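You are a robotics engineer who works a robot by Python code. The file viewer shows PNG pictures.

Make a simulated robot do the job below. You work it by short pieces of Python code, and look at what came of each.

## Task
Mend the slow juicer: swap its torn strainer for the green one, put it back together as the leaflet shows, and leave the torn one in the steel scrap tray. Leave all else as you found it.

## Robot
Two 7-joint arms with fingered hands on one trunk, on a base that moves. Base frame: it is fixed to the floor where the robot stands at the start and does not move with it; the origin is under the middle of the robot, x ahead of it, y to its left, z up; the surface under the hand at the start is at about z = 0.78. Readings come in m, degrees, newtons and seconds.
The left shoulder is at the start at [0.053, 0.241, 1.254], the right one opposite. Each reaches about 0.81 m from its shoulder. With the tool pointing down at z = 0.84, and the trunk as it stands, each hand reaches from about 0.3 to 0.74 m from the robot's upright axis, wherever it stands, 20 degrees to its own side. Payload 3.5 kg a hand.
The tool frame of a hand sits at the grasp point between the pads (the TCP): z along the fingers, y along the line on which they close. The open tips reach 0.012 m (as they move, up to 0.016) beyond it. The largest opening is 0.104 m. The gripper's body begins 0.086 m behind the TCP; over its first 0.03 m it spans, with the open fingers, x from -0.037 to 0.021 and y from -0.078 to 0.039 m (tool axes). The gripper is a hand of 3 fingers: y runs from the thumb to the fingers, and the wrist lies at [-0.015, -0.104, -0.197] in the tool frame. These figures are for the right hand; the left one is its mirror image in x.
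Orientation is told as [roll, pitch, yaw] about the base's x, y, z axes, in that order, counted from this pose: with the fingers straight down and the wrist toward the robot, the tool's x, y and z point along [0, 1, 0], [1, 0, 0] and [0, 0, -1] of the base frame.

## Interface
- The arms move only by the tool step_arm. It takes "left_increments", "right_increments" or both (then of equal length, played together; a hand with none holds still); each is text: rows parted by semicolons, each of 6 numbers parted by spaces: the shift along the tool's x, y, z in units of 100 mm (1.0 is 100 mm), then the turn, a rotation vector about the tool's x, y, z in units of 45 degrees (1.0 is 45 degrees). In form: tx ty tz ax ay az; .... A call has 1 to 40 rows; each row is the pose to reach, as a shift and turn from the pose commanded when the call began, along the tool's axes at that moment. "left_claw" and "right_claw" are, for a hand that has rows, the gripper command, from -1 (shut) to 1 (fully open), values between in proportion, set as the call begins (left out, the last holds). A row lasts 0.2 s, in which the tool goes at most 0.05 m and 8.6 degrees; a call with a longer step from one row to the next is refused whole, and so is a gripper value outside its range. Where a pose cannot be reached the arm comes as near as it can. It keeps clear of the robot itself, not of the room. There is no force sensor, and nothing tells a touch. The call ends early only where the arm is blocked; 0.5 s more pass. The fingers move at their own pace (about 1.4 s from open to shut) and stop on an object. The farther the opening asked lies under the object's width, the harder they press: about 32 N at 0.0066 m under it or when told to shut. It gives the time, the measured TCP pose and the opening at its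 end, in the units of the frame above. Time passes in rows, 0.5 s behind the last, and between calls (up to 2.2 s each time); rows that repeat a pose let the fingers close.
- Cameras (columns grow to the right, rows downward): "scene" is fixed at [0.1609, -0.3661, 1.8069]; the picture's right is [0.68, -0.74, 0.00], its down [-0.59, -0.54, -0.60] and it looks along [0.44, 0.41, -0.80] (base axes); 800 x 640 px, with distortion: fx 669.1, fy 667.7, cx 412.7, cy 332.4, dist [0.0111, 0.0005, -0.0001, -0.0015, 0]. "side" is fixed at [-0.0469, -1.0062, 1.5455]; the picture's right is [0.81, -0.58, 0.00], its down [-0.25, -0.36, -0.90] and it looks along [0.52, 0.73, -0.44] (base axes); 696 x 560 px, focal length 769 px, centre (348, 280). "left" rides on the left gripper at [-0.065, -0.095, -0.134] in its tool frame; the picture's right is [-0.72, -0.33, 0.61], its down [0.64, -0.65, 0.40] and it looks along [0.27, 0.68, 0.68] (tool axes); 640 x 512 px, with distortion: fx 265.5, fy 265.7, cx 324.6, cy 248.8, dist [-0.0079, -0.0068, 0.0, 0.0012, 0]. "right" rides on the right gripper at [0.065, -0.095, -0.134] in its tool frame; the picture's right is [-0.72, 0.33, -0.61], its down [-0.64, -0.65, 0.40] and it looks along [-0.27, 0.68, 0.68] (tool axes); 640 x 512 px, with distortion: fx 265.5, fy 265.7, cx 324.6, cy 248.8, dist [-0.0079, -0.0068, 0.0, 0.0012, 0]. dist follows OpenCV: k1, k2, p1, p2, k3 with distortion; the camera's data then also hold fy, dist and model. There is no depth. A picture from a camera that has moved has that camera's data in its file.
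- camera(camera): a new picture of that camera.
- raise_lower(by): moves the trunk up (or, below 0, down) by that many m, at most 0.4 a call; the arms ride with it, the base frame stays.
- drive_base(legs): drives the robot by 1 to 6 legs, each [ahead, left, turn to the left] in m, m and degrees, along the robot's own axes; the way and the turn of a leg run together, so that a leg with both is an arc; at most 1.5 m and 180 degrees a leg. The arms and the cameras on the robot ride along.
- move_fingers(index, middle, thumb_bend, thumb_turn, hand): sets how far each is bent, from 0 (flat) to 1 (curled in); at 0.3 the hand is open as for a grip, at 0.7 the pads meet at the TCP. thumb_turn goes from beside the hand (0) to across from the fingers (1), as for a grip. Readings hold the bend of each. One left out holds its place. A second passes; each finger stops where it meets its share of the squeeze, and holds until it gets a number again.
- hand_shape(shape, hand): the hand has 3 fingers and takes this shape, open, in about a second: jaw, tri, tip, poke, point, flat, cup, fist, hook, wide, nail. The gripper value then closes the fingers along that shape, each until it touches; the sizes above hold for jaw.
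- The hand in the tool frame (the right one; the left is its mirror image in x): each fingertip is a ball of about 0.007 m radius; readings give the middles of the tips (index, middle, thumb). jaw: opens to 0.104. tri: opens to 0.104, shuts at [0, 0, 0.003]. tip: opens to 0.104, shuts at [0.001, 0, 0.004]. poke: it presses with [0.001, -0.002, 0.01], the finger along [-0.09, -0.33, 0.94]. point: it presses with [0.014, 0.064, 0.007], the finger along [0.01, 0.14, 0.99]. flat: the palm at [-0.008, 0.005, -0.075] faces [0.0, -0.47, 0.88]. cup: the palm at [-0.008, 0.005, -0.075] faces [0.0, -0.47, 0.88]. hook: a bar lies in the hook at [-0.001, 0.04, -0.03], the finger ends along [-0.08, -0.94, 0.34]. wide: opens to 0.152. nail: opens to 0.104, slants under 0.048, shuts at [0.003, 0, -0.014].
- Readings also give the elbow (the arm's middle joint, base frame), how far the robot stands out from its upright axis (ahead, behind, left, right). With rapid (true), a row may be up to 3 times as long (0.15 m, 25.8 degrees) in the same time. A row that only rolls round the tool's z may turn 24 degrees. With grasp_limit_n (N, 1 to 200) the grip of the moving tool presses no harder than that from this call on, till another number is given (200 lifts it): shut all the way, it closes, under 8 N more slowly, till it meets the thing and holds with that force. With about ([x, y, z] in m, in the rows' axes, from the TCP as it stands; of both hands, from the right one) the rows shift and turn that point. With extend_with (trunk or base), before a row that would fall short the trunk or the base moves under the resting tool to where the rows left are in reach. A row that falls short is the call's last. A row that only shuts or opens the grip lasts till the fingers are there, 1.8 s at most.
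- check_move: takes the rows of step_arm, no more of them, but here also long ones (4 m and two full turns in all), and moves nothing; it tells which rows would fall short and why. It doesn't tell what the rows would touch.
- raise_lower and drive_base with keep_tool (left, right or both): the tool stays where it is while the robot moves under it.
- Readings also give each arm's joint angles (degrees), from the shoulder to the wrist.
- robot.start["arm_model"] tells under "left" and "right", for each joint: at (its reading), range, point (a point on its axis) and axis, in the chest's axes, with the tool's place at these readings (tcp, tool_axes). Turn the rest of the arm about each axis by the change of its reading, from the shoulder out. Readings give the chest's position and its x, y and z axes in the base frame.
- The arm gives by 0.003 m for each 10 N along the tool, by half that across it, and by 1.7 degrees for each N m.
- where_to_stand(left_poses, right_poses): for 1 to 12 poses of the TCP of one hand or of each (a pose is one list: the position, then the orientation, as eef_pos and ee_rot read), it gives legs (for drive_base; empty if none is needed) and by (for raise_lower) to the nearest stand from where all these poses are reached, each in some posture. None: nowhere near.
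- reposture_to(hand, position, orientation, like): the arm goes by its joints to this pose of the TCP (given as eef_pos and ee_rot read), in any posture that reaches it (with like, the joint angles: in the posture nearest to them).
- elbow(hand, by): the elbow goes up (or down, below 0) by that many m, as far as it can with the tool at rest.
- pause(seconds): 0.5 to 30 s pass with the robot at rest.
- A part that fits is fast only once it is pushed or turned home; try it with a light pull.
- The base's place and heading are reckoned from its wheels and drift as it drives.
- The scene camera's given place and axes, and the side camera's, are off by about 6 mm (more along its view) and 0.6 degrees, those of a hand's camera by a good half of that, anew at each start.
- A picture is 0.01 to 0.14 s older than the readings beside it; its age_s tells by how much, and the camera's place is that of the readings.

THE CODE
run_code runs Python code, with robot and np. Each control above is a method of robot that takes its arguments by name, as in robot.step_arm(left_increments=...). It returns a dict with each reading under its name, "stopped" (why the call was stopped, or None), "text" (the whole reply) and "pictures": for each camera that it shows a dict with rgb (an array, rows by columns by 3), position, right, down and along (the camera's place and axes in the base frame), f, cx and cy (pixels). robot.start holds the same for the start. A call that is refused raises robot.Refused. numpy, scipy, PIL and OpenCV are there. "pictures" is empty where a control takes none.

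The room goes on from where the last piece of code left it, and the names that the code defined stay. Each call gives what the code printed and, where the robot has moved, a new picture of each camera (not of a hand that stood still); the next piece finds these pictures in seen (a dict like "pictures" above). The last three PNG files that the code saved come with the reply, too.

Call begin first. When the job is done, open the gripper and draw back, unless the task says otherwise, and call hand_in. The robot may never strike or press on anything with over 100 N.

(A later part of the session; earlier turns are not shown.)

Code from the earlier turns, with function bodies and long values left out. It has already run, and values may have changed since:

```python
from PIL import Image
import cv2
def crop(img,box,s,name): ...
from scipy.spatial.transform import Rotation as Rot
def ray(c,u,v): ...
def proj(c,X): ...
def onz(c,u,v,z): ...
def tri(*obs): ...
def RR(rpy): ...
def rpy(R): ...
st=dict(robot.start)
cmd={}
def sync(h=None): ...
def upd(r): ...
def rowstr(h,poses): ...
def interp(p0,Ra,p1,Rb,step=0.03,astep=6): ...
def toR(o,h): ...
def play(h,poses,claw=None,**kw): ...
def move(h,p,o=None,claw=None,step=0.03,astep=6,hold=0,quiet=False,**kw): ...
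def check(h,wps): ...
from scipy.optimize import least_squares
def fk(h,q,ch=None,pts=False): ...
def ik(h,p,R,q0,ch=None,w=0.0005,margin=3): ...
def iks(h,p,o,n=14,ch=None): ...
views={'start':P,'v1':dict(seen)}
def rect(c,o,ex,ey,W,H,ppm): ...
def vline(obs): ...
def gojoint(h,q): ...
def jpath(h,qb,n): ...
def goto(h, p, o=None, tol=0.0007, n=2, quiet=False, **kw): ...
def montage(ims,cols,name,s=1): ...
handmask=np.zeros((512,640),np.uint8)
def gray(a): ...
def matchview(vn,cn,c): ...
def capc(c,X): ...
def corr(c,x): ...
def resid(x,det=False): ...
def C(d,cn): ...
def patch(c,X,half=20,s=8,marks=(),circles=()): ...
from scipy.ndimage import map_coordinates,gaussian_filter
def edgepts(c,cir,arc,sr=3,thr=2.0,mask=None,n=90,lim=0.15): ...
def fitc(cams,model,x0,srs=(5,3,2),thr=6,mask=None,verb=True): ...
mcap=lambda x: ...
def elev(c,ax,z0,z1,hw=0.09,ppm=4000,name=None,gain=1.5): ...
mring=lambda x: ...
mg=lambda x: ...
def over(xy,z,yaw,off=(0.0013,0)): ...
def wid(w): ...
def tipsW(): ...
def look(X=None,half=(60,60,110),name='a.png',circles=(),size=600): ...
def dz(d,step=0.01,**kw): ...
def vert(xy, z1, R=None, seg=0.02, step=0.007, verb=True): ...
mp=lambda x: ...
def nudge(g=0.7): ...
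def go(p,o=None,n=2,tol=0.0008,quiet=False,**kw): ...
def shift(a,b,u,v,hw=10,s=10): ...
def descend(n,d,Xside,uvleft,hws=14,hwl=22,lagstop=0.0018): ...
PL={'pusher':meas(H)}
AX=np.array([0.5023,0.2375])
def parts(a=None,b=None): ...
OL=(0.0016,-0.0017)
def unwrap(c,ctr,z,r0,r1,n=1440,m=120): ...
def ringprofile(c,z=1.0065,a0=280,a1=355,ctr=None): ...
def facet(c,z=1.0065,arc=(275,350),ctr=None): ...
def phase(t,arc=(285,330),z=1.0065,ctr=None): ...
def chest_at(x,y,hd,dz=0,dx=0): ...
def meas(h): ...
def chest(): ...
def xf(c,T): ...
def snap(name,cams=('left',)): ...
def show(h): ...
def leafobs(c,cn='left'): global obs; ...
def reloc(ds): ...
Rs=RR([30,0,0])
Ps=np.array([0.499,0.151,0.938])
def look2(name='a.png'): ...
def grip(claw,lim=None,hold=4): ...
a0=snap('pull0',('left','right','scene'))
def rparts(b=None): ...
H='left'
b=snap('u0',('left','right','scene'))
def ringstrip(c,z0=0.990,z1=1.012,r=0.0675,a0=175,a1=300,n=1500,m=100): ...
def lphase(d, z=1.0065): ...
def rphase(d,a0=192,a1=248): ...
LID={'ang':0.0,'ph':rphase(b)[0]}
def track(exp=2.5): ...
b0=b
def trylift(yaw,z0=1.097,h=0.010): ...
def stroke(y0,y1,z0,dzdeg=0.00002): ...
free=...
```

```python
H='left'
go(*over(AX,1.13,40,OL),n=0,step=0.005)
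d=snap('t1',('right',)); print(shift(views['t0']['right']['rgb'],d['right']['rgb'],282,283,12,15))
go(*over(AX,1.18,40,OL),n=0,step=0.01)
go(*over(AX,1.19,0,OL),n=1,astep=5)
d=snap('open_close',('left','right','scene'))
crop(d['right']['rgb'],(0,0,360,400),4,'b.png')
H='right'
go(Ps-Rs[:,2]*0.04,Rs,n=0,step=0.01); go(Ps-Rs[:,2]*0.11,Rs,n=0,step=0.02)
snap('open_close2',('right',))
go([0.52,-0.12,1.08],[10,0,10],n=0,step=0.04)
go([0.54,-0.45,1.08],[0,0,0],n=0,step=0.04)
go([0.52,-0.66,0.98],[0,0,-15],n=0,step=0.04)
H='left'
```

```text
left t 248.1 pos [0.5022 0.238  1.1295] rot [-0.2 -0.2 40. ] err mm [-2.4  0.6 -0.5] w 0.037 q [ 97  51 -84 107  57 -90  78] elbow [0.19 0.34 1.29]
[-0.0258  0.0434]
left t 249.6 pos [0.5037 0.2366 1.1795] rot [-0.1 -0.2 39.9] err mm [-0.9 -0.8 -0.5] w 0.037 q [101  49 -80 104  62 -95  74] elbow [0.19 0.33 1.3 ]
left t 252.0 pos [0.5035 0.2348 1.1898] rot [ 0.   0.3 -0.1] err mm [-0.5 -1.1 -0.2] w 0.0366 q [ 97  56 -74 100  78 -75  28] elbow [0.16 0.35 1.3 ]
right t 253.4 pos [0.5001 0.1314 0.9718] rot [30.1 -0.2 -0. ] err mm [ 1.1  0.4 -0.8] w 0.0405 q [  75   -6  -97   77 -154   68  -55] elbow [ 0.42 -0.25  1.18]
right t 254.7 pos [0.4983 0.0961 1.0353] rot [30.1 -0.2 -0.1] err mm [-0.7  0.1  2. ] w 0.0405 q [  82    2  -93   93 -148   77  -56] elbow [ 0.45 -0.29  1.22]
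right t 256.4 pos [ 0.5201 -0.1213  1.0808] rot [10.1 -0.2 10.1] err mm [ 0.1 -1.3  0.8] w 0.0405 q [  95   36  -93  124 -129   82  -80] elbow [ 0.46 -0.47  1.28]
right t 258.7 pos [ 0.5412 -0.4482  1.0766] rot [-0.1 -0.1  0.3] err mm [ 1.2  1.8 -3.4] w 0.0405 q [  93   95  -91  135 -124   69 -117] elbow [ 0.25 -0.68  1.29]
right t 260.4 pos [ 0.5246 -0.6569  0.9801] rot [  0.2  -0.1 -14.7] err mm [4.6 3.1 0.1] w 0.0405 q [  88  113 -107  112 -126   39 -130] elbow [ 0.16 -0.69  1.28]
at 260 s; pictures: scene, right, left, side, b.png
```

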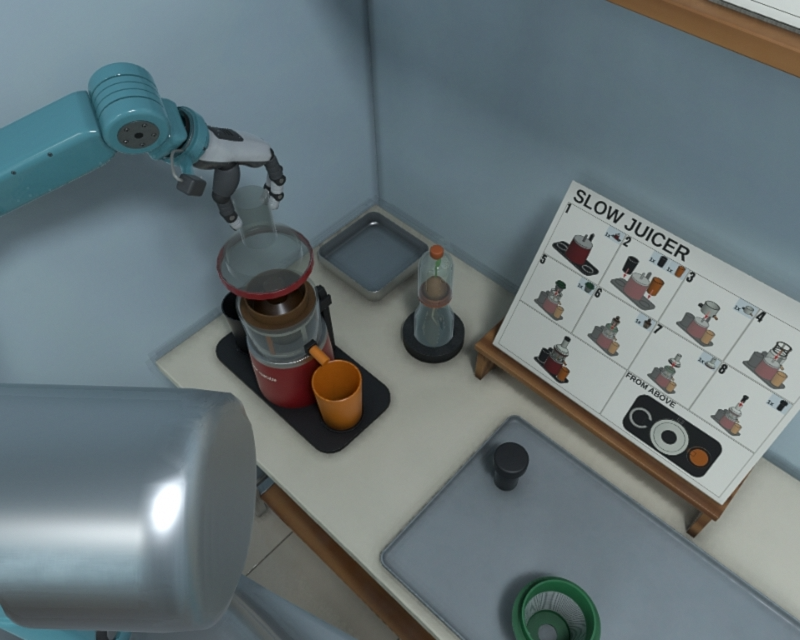

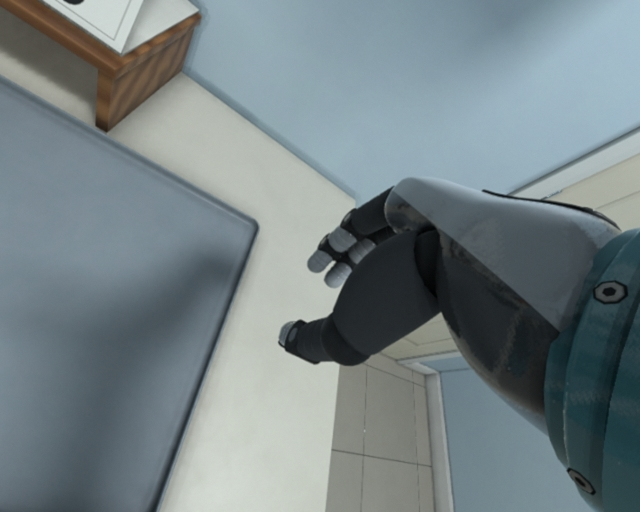

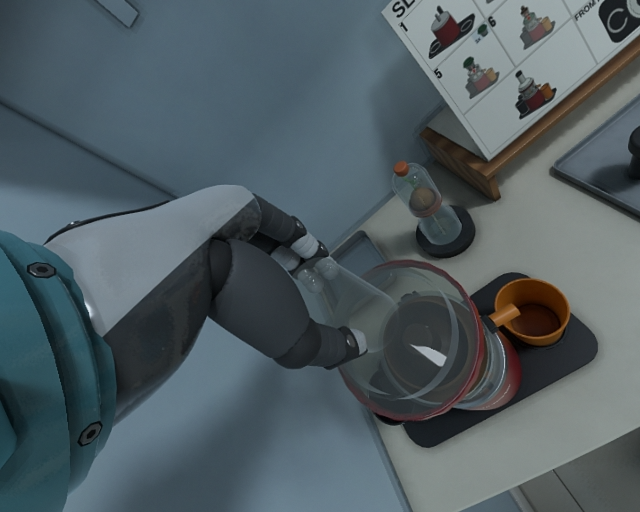

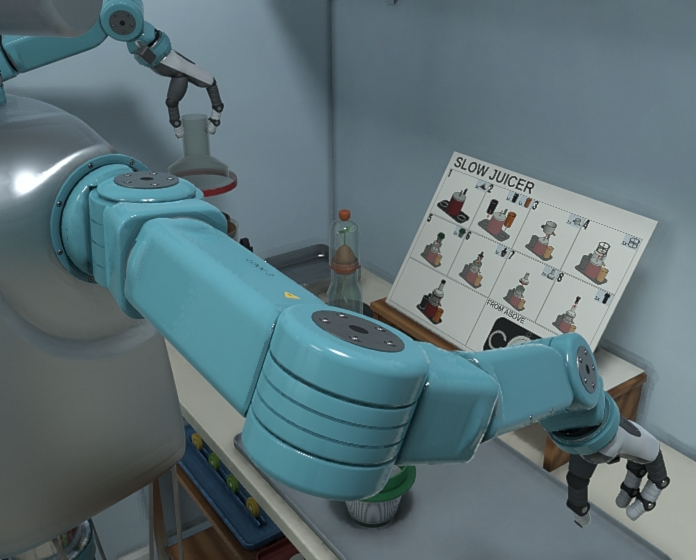

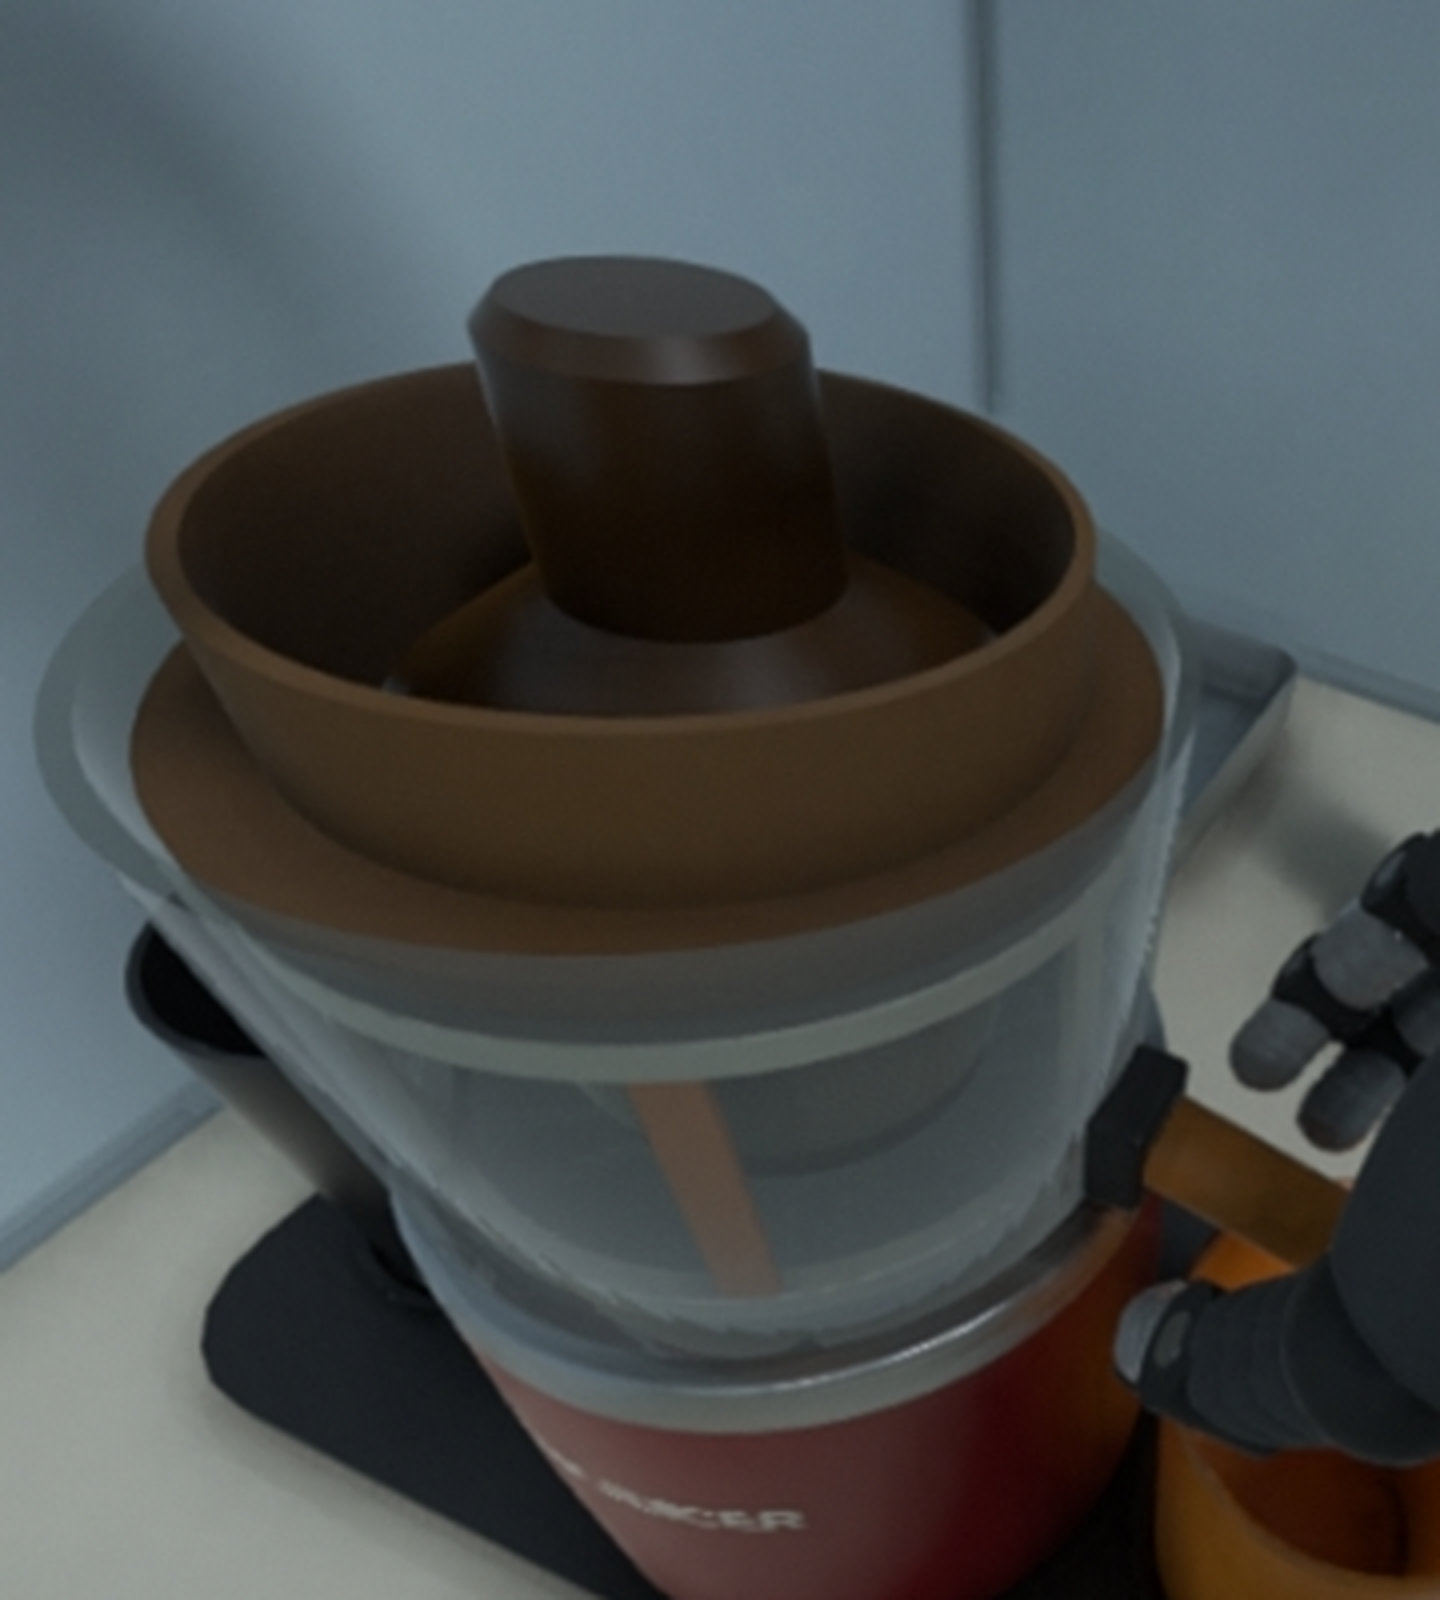

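```python
def cpts(cir,a):
    c,Rm,r=cir; return c+r*(np.cos(a)[:,None]*Rm[:,0]+np.sin(a)[:,None]*Rm[:,1])
def edge2(c,cir,arc,sr,thr,mask,n=120,lim=0.15):
    a=np.linspace(0,2*np.pi,n,endpoint=False); X=cpts(cir,a); nv=(X-cir[0])/cir[2]
    d=c['position']-X; ax=cir[1][:,2]; d=d-np.outer(d@ax,ax); f=(nv*d).sum(1)/np.linalg.norm(d,axis=1)
    ok={'near':f>lim,'far':f<-lim,'all':f>-2}[arc]
    p=proj(c,X); t=proj(c,cpts(cir,a+1e-3))-p; t/=np.linalg.norm(t,axis=1)[:,None]; nn=np.c_[t[:,1],-t[:,0]]
    Hh,Wd=c['rgb'].shape[:2]
    if 'g' not in c: c['g']=gaussian_filter(c['rgb'].astype(float),(0.6,0.6,0))
    im=c['g']; ss=np.arange(-sr-0.5,sr+0.51,0.25); out=[]
    for i in np.where(ok)[0]:
        if not(6<p[i,0]<Wd-6 and 6<p[i,1]<Hh-6): continue
        if Wd==640 and mask is not None and mask[int(p[i,1]),int(p[i,0])]: continue
        q=p[i]+ss[:,None]*nn[i]
        v=np.stack([map_coordinates(im[...,k],[q[:,1],q[:,0]],order=1) for k in range(3)],1)
        g=np.linalg.norm(v[4:]-v[:-4],axis=1); j=g.argmax()
        if g[j]<thr or j==0 or j==len(g)-1: continue
        out.append((a[i],*(p[i]+ss[j+2]*nn[i]),*nn[i]))
    return np.array(out).reshape(-1,5)
def body(x,circs):
    Rm=Rot.from_rotvec([x[3],x[4],0]).as_matrix(); return [((np.array(x[:3])+Rm[:,2]*h,Rm,r),arc) for h,r,arc in circs]
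def fitb(cams,circs,x0,srs=(4,2,2),thr=5,mask=handmask,tiltsd=0.05,name=None,half=70):
    x=np.r_[x0[:3],x0[3:5] if len(x0)>3 else [0,0]].astype(float)
    for sr in srs:
        E=[(c,k,edge2(c,cir,arc,sr,thr,mask)) for c in cams for k,(cir,arc) in enumerate(body(x,circs))]
        def f(x):
            M=body(x,circs); return np.concatenate([((proj(c,cpts(M[k][0],e[:,0]))-e[:,1:3])*e[:,3:5]).sum(1) for c,k,e in E if len(e)]+[x[3:]/tiltsd*0.3])
        s_=least_squares(f,x,loss='cauchy',f_scale=0.5,x_scale=[.001,.001,.001,.01,.01]); x=s_.x
    print('fit',x[:3],'tilt about x,y',np.round(np.degrees(x[3:]),1),'n',len(s_.fun),'med',np.round(np.median(np.abs(s_.fun)),2))
    if name:
        ims=[]
        for c in cams:
            hf=int(half*c['f']/((x[:3]-c['position'])@c['along'])/1000*1.2); sc_=600/(2*hf)
            u,v=proj(c,x[:3]+[0,0,np.mean([q[0] for q in circs])])[0]; u0=int(u)-hf;v0=int(v)-hf
            im=np.array(Image.fromarray(c['rgb']).crop((u0,v0,u0+2*hf,v0+2*hf)).resize((600,600),Image.BICUBIC)); im=(255*(im/255.)**0.8).astype(np.uint8)
            for cir,arc in body(x,circs):
                for q in (proj(c,cpts(cir,np.linspace(0,6.283,60)))-[u0,v0]+0.5)*sc_: cv2.circle(im,(int(q[0]),int(q[1])),1,(255,255,0),-1)
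            ims.append(im)
        montage(ims,min(3,len(ims)),name)
    return x
LIDC=[(0,0.0677,'near'),(0.0125,0.0675,'far'),(0.124,0.0243,'far')]   # from the ring's lower edge
go([0.5,0.05,1.2],[0,0,-10],n=0)
go([0.465,-0.17,1.08],[0,0,-20],n=0)
go([0.462,-0.19,0.93],[0,0,-20],n=1,step=0.02)
d=snap('tmp',('left','scene')); p,R=meas(H)
x=fitb([C(d,'left'),C(d,'scene')],LIDC,p+[0,0.001,-0.1025],name='a.png',half=90); print('in tool',R.T@(x[:3]-p))
```

```text
left t 262.2 pos [0.5002 0.0475 1.1997] rot [ -0.3  -0.2 -10.1] err mm [ 0.2 -2.5 -0.3] w 0.0364 q [100  37 -74 110  74 -81  48] elbow [0.24 0.3  1.32]
left t 264.4 pos [ 0.4615 -0.1699  1.078 ] rot [  0.1   0.  -20.1] err mm [-3.5  0.1 -2. ] w 0.0364 q [ 90   5 -88 109  52 -79  70] elbow [0.33 0.16 1.26]
left t 266.9 pos [ 0.4616 -0.1889  0.9311] rot [  0.    0.  -20.1] err mm [-0.4  1.1  1.1] w 0.0363 q [  75    1 -101   98   33  -68   74] elbow [0.32 0.13 1.18]
fit [ 0.458  -0.186   0.8263] tilt about x,y [-1.6  4.1] n 170 med 0.55
in tool [ 0.0015 -0.0044  0.1048]
at 267 s; pictures: scene, left, side, a.png
```

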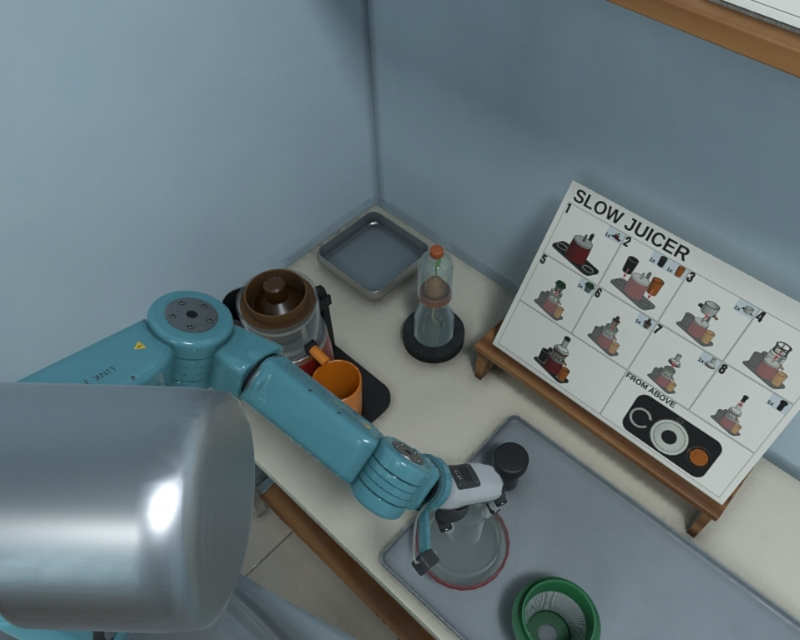

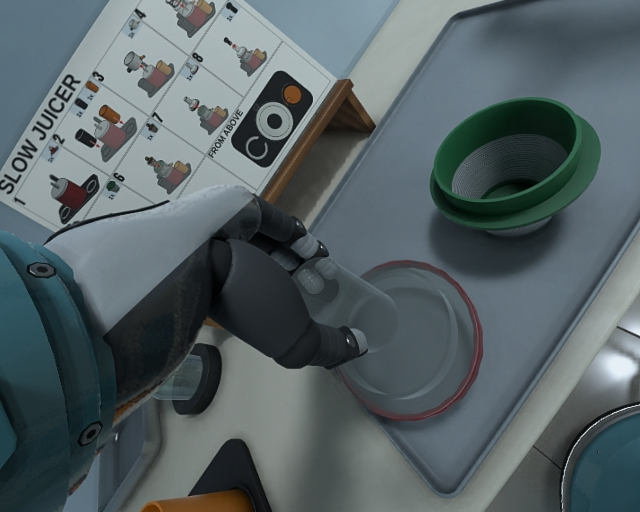

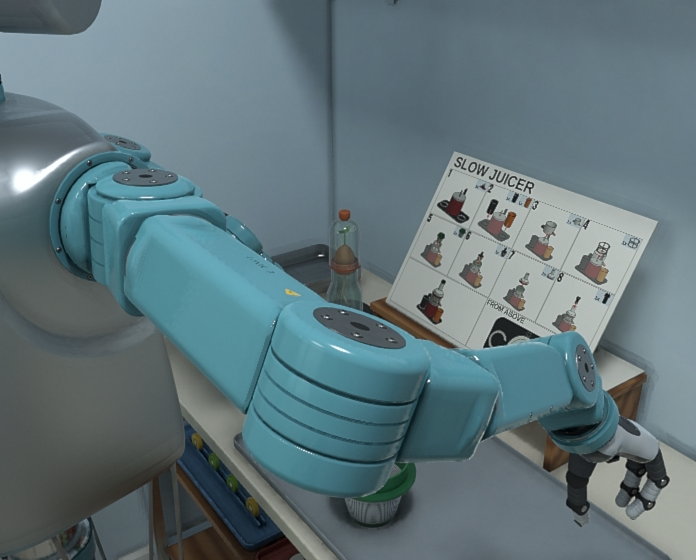

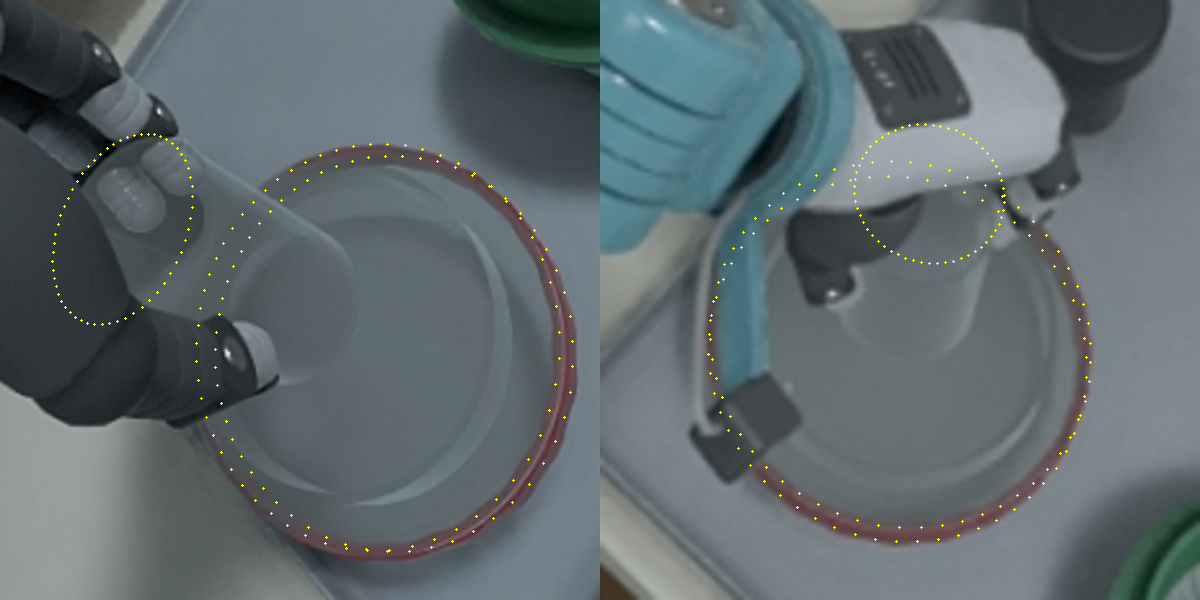

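```python
def descend(n,d,uvleft,hwl=22,lagstop=0.002,pxstop=2.0):
    a=snap('tmp',('left',)); e0=meas(H)[0][2]-cmd[H][0][2]; z0=cmd[H][0][2]
    for i in range(n):
        r=move(H,cmd[H][0]-[0,0,d],quiet=True,step=0.003); b=snap('tmp',('left',))
        s2=shift(a['left']['rgb'],b['left']['rgb'],*uvleft,hwl); p,R=meas(H); lag=p[2]-cmd[H][0][2]-e0
        print('cmd down %.1f'%((z0-cmd[H][0][2])*1000),p,np.round(rpy(R),1),'lag %.1f'%(lag*1000),'in-hand px',np.round(s2,1))
        if r['stopped'] or lag>lagstop or np.linalg.norm(s2)>pxstop: return True
    return False
go([0.462,-0.19,0.896],[0,0,-20],n=1,step=0.01)
hit=descend(9,0.0015,(462,385),hwl=25); print(hit)
```

```text
left t 268.6 pos [ 0.463  -0.1918  0.8958] rot [  0.    0.  -20.1] err mm [ 1.  -1.8 -0.2] w 0.0363 q [  72    0 -104   94   30  -64   75] elbow [0.31 0.13 1.16]
cmd down 1.5 [ 0.4632 -0.1895  0.8945] [ -0.   -0.1 -20.1] lag 0.2 in-hand px [-0. -0.]
cmd down 3.0 [ 0.4623 -0.1903  0.8928] [ -0.   -0.1 -20.1] lag -0.0 in-hand px [0. 0.]
cmd down 4.5 [ 0.4627 -0.1907  0.8904] [ -0.   -0.1 -20.1] lag -0.9 in-hand px [0.1 0. ]
cmd down 6.0 [ 0.463  -0.1904  0.8897] [ -0.   -0.1 -20.1] lag -0.1 in-hand px [0.1 0.1]
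cmd down 7.5 [ 0.4632 -0.1891  0.8867] [ -0.   -0.1 -20.1] lag -1.6 in-hand px [-0.1 -0.2]
cmd down 9.0 [ 0.4633 -0.1893  0.8862] [ -0.   -0.1 -20.1] lag -0.6 in-hand px [ 0.2 -0.7]
cmd down 10.5 [ 0.4629 -0.19    0.8866] [  0.   -0.1 -20. ] lag 1.3 in-hand px [ 0.2 -0.6]
cmd down 12.0 [ 0.4629 -0.19    0.8863] [  0.   -0.1 -20. ] lag 2.5 in-hand px [ 0.2 -0.6]
True
at 273 s; pictures: scene, left, side
```

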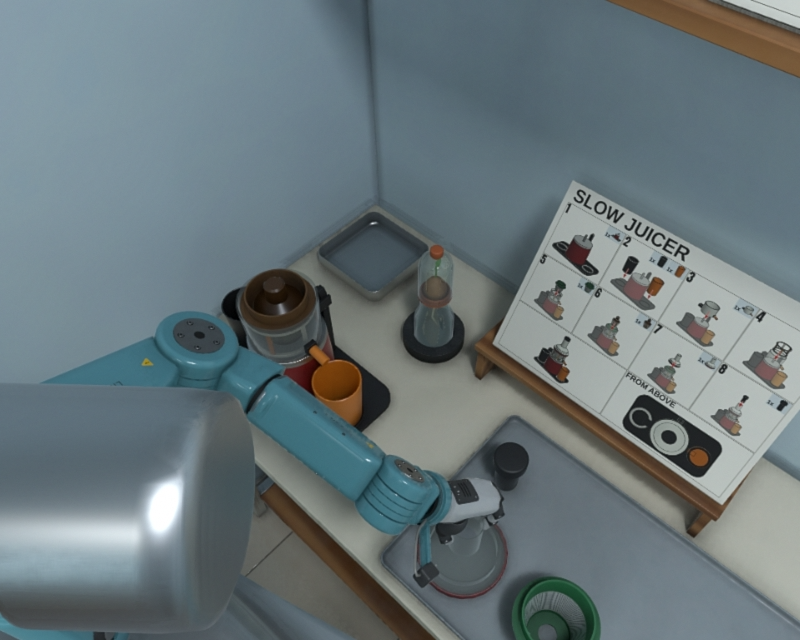

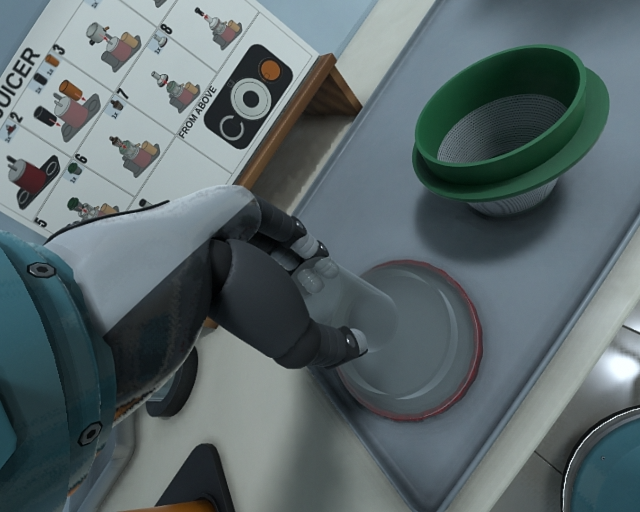

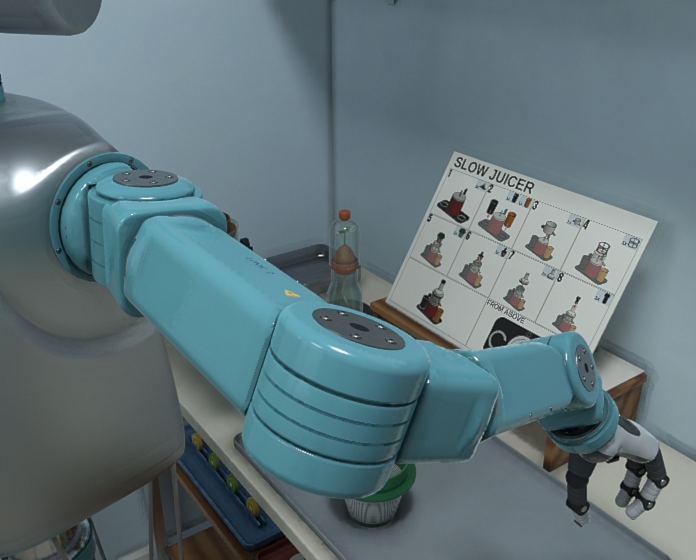

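```python
move(H,cmd[H][0]+[0,0,0.002],quiet=True)
PL['lid']=meas(H)
grip(wid(0.056),hold=2); grip(wid(0.08),hold=2)
go(cmd[H][0]+[0,0,0.07],n=0,step=0.015)
views['lid_down']=snap('tmp',('left','scene'))
go([0.47,-0.1,1.12],[0,0,-10],n=0,step=0.04)
go([0.46,0.15,1.2],[0,0,0],n=0,step=0.04)
x0,y0,hd=st['robot x, y, heading']; dd=Rot.from_euler('z',-(hd-10),degrees=True).as_matrix()@np.array([0.045-x0,-0.185-y0,0])
r=upd(robot.drive_base(legs=[[float(dd[0]),float(dd[1]),-4-hd]])); sync(); print(st['robot x, y, heading']); show('left'); show('right')
r=upd(robot.elbow(hand='right',by=-0.1)); sync('right'); show('right')
ds=[]
for p,o in [([0.5,0.03,1.2],[0,0,-10]),([0.47,0.1,1.22],[0,0,-5]),([0.5,0.19,1.2],[0,0,-35])]:
    go(p,o,n=0,step=0.04,hold=2); ds.append(snap('tmp'))
reloc(ds)
```

```text
left w 0.0553 [[-0.0058, 0.0353, 0.0036], [0.0104, 0.035, 0.004], [0.0002, -0.0358, 0.0032]] [ 0.4612 -0.1896  0.8865] [  0.   0. -20.]
left w 0.0785 [[-0.0062, 0.0469, 0.0038], [0.0102, 0.0464, 0.0044], [0.0001, -0.048, 0.0028]] [ 0.4612 -0.1896  0.8866] [  0.   0. -20.]
left t 277.1 pos [ 0.4606 -0.1898  0.9565] rot [  0.   0. -20.] err mm [-1.4  0.2  0.5] w 0.0786 q [  78    2 -100  101   36  -70   74] elbow [0.32 0.13 1.19]
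left t 278.7 pos [ 0.4698 -0.1019  1.1215] rot [ 0.1  0.  -9.9] err mm [-0.2 -1.9  1.5] w 0.0786 q [ 94  15 -83 114  57 -85  73] elbow [0.31 0.2  1.29]
left t 280.6 pos [0.4594 0.1509 1.1968] rot [-0.2  0.2  0.2] err mm [-0.6  0.9 -3.2] w 0.0786 q [ 98  54 -72 118  75 -82  47] elbow [0.16 0.35 1.31]
[0.0464, -0.1852, -4.5]
left t 282.4 pos [ 0.531  -0.0203  1.1977] rot [ -0.1   0.1 -19.9] err mm [0. 0. 0.] w 0.0786 q [ 98  54 -72 118  75 -82  47] elbow [0.32 0.27 1.31]
right t 282.4 pos [ 0.3141 -0.7996  0.9792] rot [  0.1  -0.3 -34.7] err mm [0. 0. 0.] w 0.0405 q [  90  112 -108  112 -127   40 -130] elbow [-0.04 -0.71  1.28]
right t 284.2 pos [ 0.3133 -0.7992  0.9821] rot [  0.1  -0.3 -34.7] err mm [0. 0. 0.] w 0.0405 q [ 126  122 -124  113 -126   57 -147] elbow [-0.05 -0.69  1.19]
left t 285.1 pos [0.4995 0.0284 1.2003] rot [ -0.1  -0.2 -10. ] err mm [-0.5 -1.6  0.3] w 0.0786 q [103  64 -72 126  77 -87  56] elbow [0.28 0.3  1.31]
left t 286.0 pos [0.4711 0.0991 1.2203] rot [-0.2  0.  -5.2] err mm [ 1.1 -0.9  0.3] w 0.0786 q [104  77 -68 129  83 -90  50] elbow [0.22 0.33 1.3 ]
left t 287.5 pos [0.5031 0.1901 1.2   ] rot [  0.   -0.1 -34.9] err mm [3.1 0.1 0. ] w 0.0786 q [ 96  85 -68 105 103 -76  -9] elbow [0.18 0.35 1.28]
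reloc mm,mm,deg [-0.311  -0.6884] 0.03019663600561954 n [53, 47, 53] rms 0.4046578192077104
at 288 s; pictures: scene, right, left, side
```

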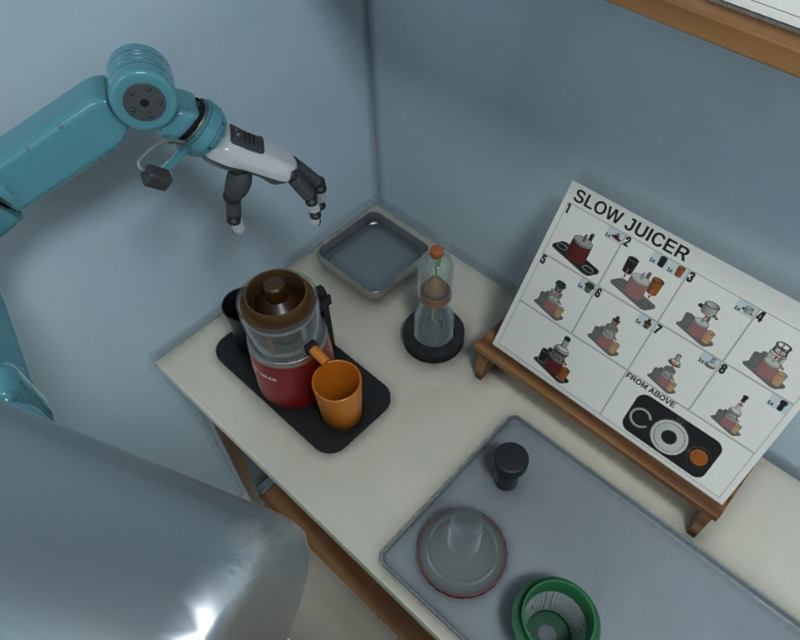

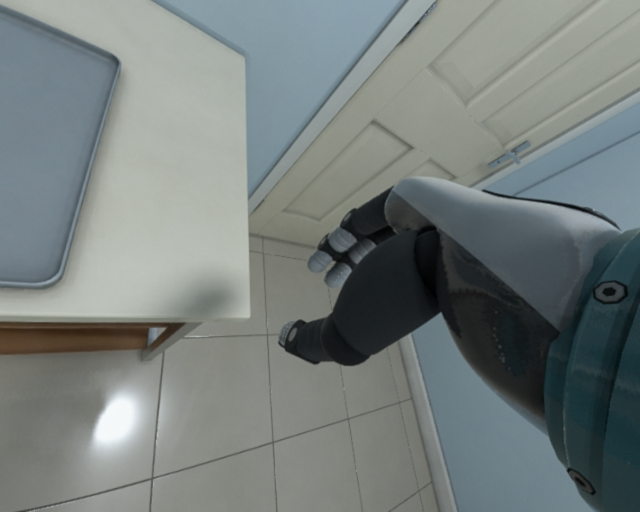

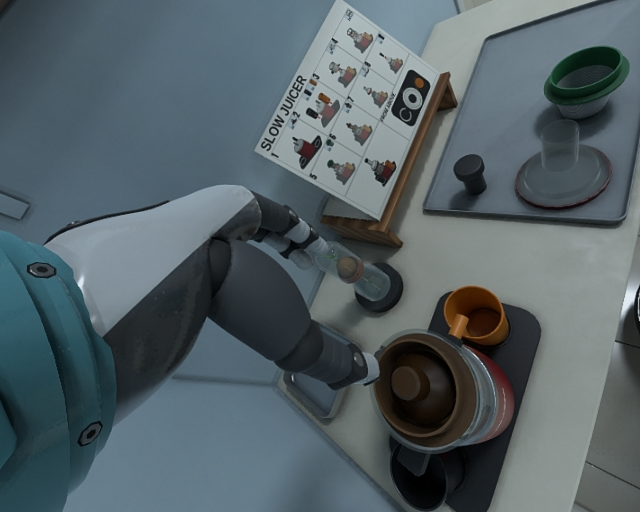

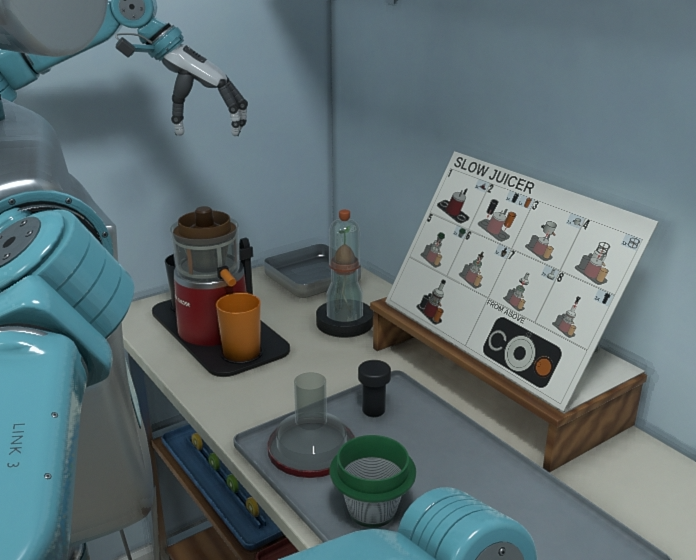

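```python
ref_open=[]
for p,o in [([0.503,0.236,1.13],[0,0,-30]),([0.503,0.236,1.12],[0,0,30]),([0.503,0.236,1.11],[0,0,0])]:
    go(p,o,n=0,step=0.03,hold=2,claw=wid(0.06)); ref_open.append(snap('tmp',('left','scene','side')))
oc=[C(d,'left') for d in ref_open]+[C(ref_open[0],'scene'),C(ref_open[0],'side')]
x=fitc(oc,lambda x:[((x[0],x[1],x[2],x[3]),'far')],[0.5023,0.2375,1.02,0.0477],srs=(4,2,2))
ST0=fitb(oc,[(0,0.0477,'far'),(0,0.0447,'near')],x[:3],name='b.png',srs=(2,2))
KN0=fitb(oc[:4],[(0,0.0135,'all')],[0.5023,0.2375,1.041],name='c.png',srs=(3,2),thr=3,half=30,tiltsd=0.01)
elev(oc[4],AX,0.88,1.07,ppm=5000,name='a.png');
```

```text
left t 288.6 pos [0.5052 0.2366 1.1307] rot [ -0.2   0.  -30.2] err mm [2.2 0.6 0.7] w 0.0595 q [ 88  92 -73 104 102 -64 -15] elbow [0.15 0.35 1.28]
left t 291.1 pos [0.5036 0.2354 1.12  ] rot [ 0.   0.1 29.9] err mm [ 0.6 -0.6  0. ] w 0.0596 q [ 84  87 -70 122  60 -84  68] elbow [0.18 0.35 1.28]
left t 292.6 pos [0.5041 0.2366 1.1108] rot [ 0.3 -0.2  0.1] err mm [1.1 0.6 0.8] w 0.0596 q [ 81  94 -71 117  75 -62  31] elbow [0.14 0.36 1.28]
[0.5025 0.2372 1.0207 0.0467] n 163 med 0.37
fit [0.501  0.237  1.0209] tilt about x,y [-0.5 -0.3] n 436 med 0.42
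fit [0.5014 0.2364 1.0434] tilt about x,y [-2.1 -0.8] n 351 med 0.51
at 293 s; pictures: scene, left, side, b.png, c.png, a.png
```

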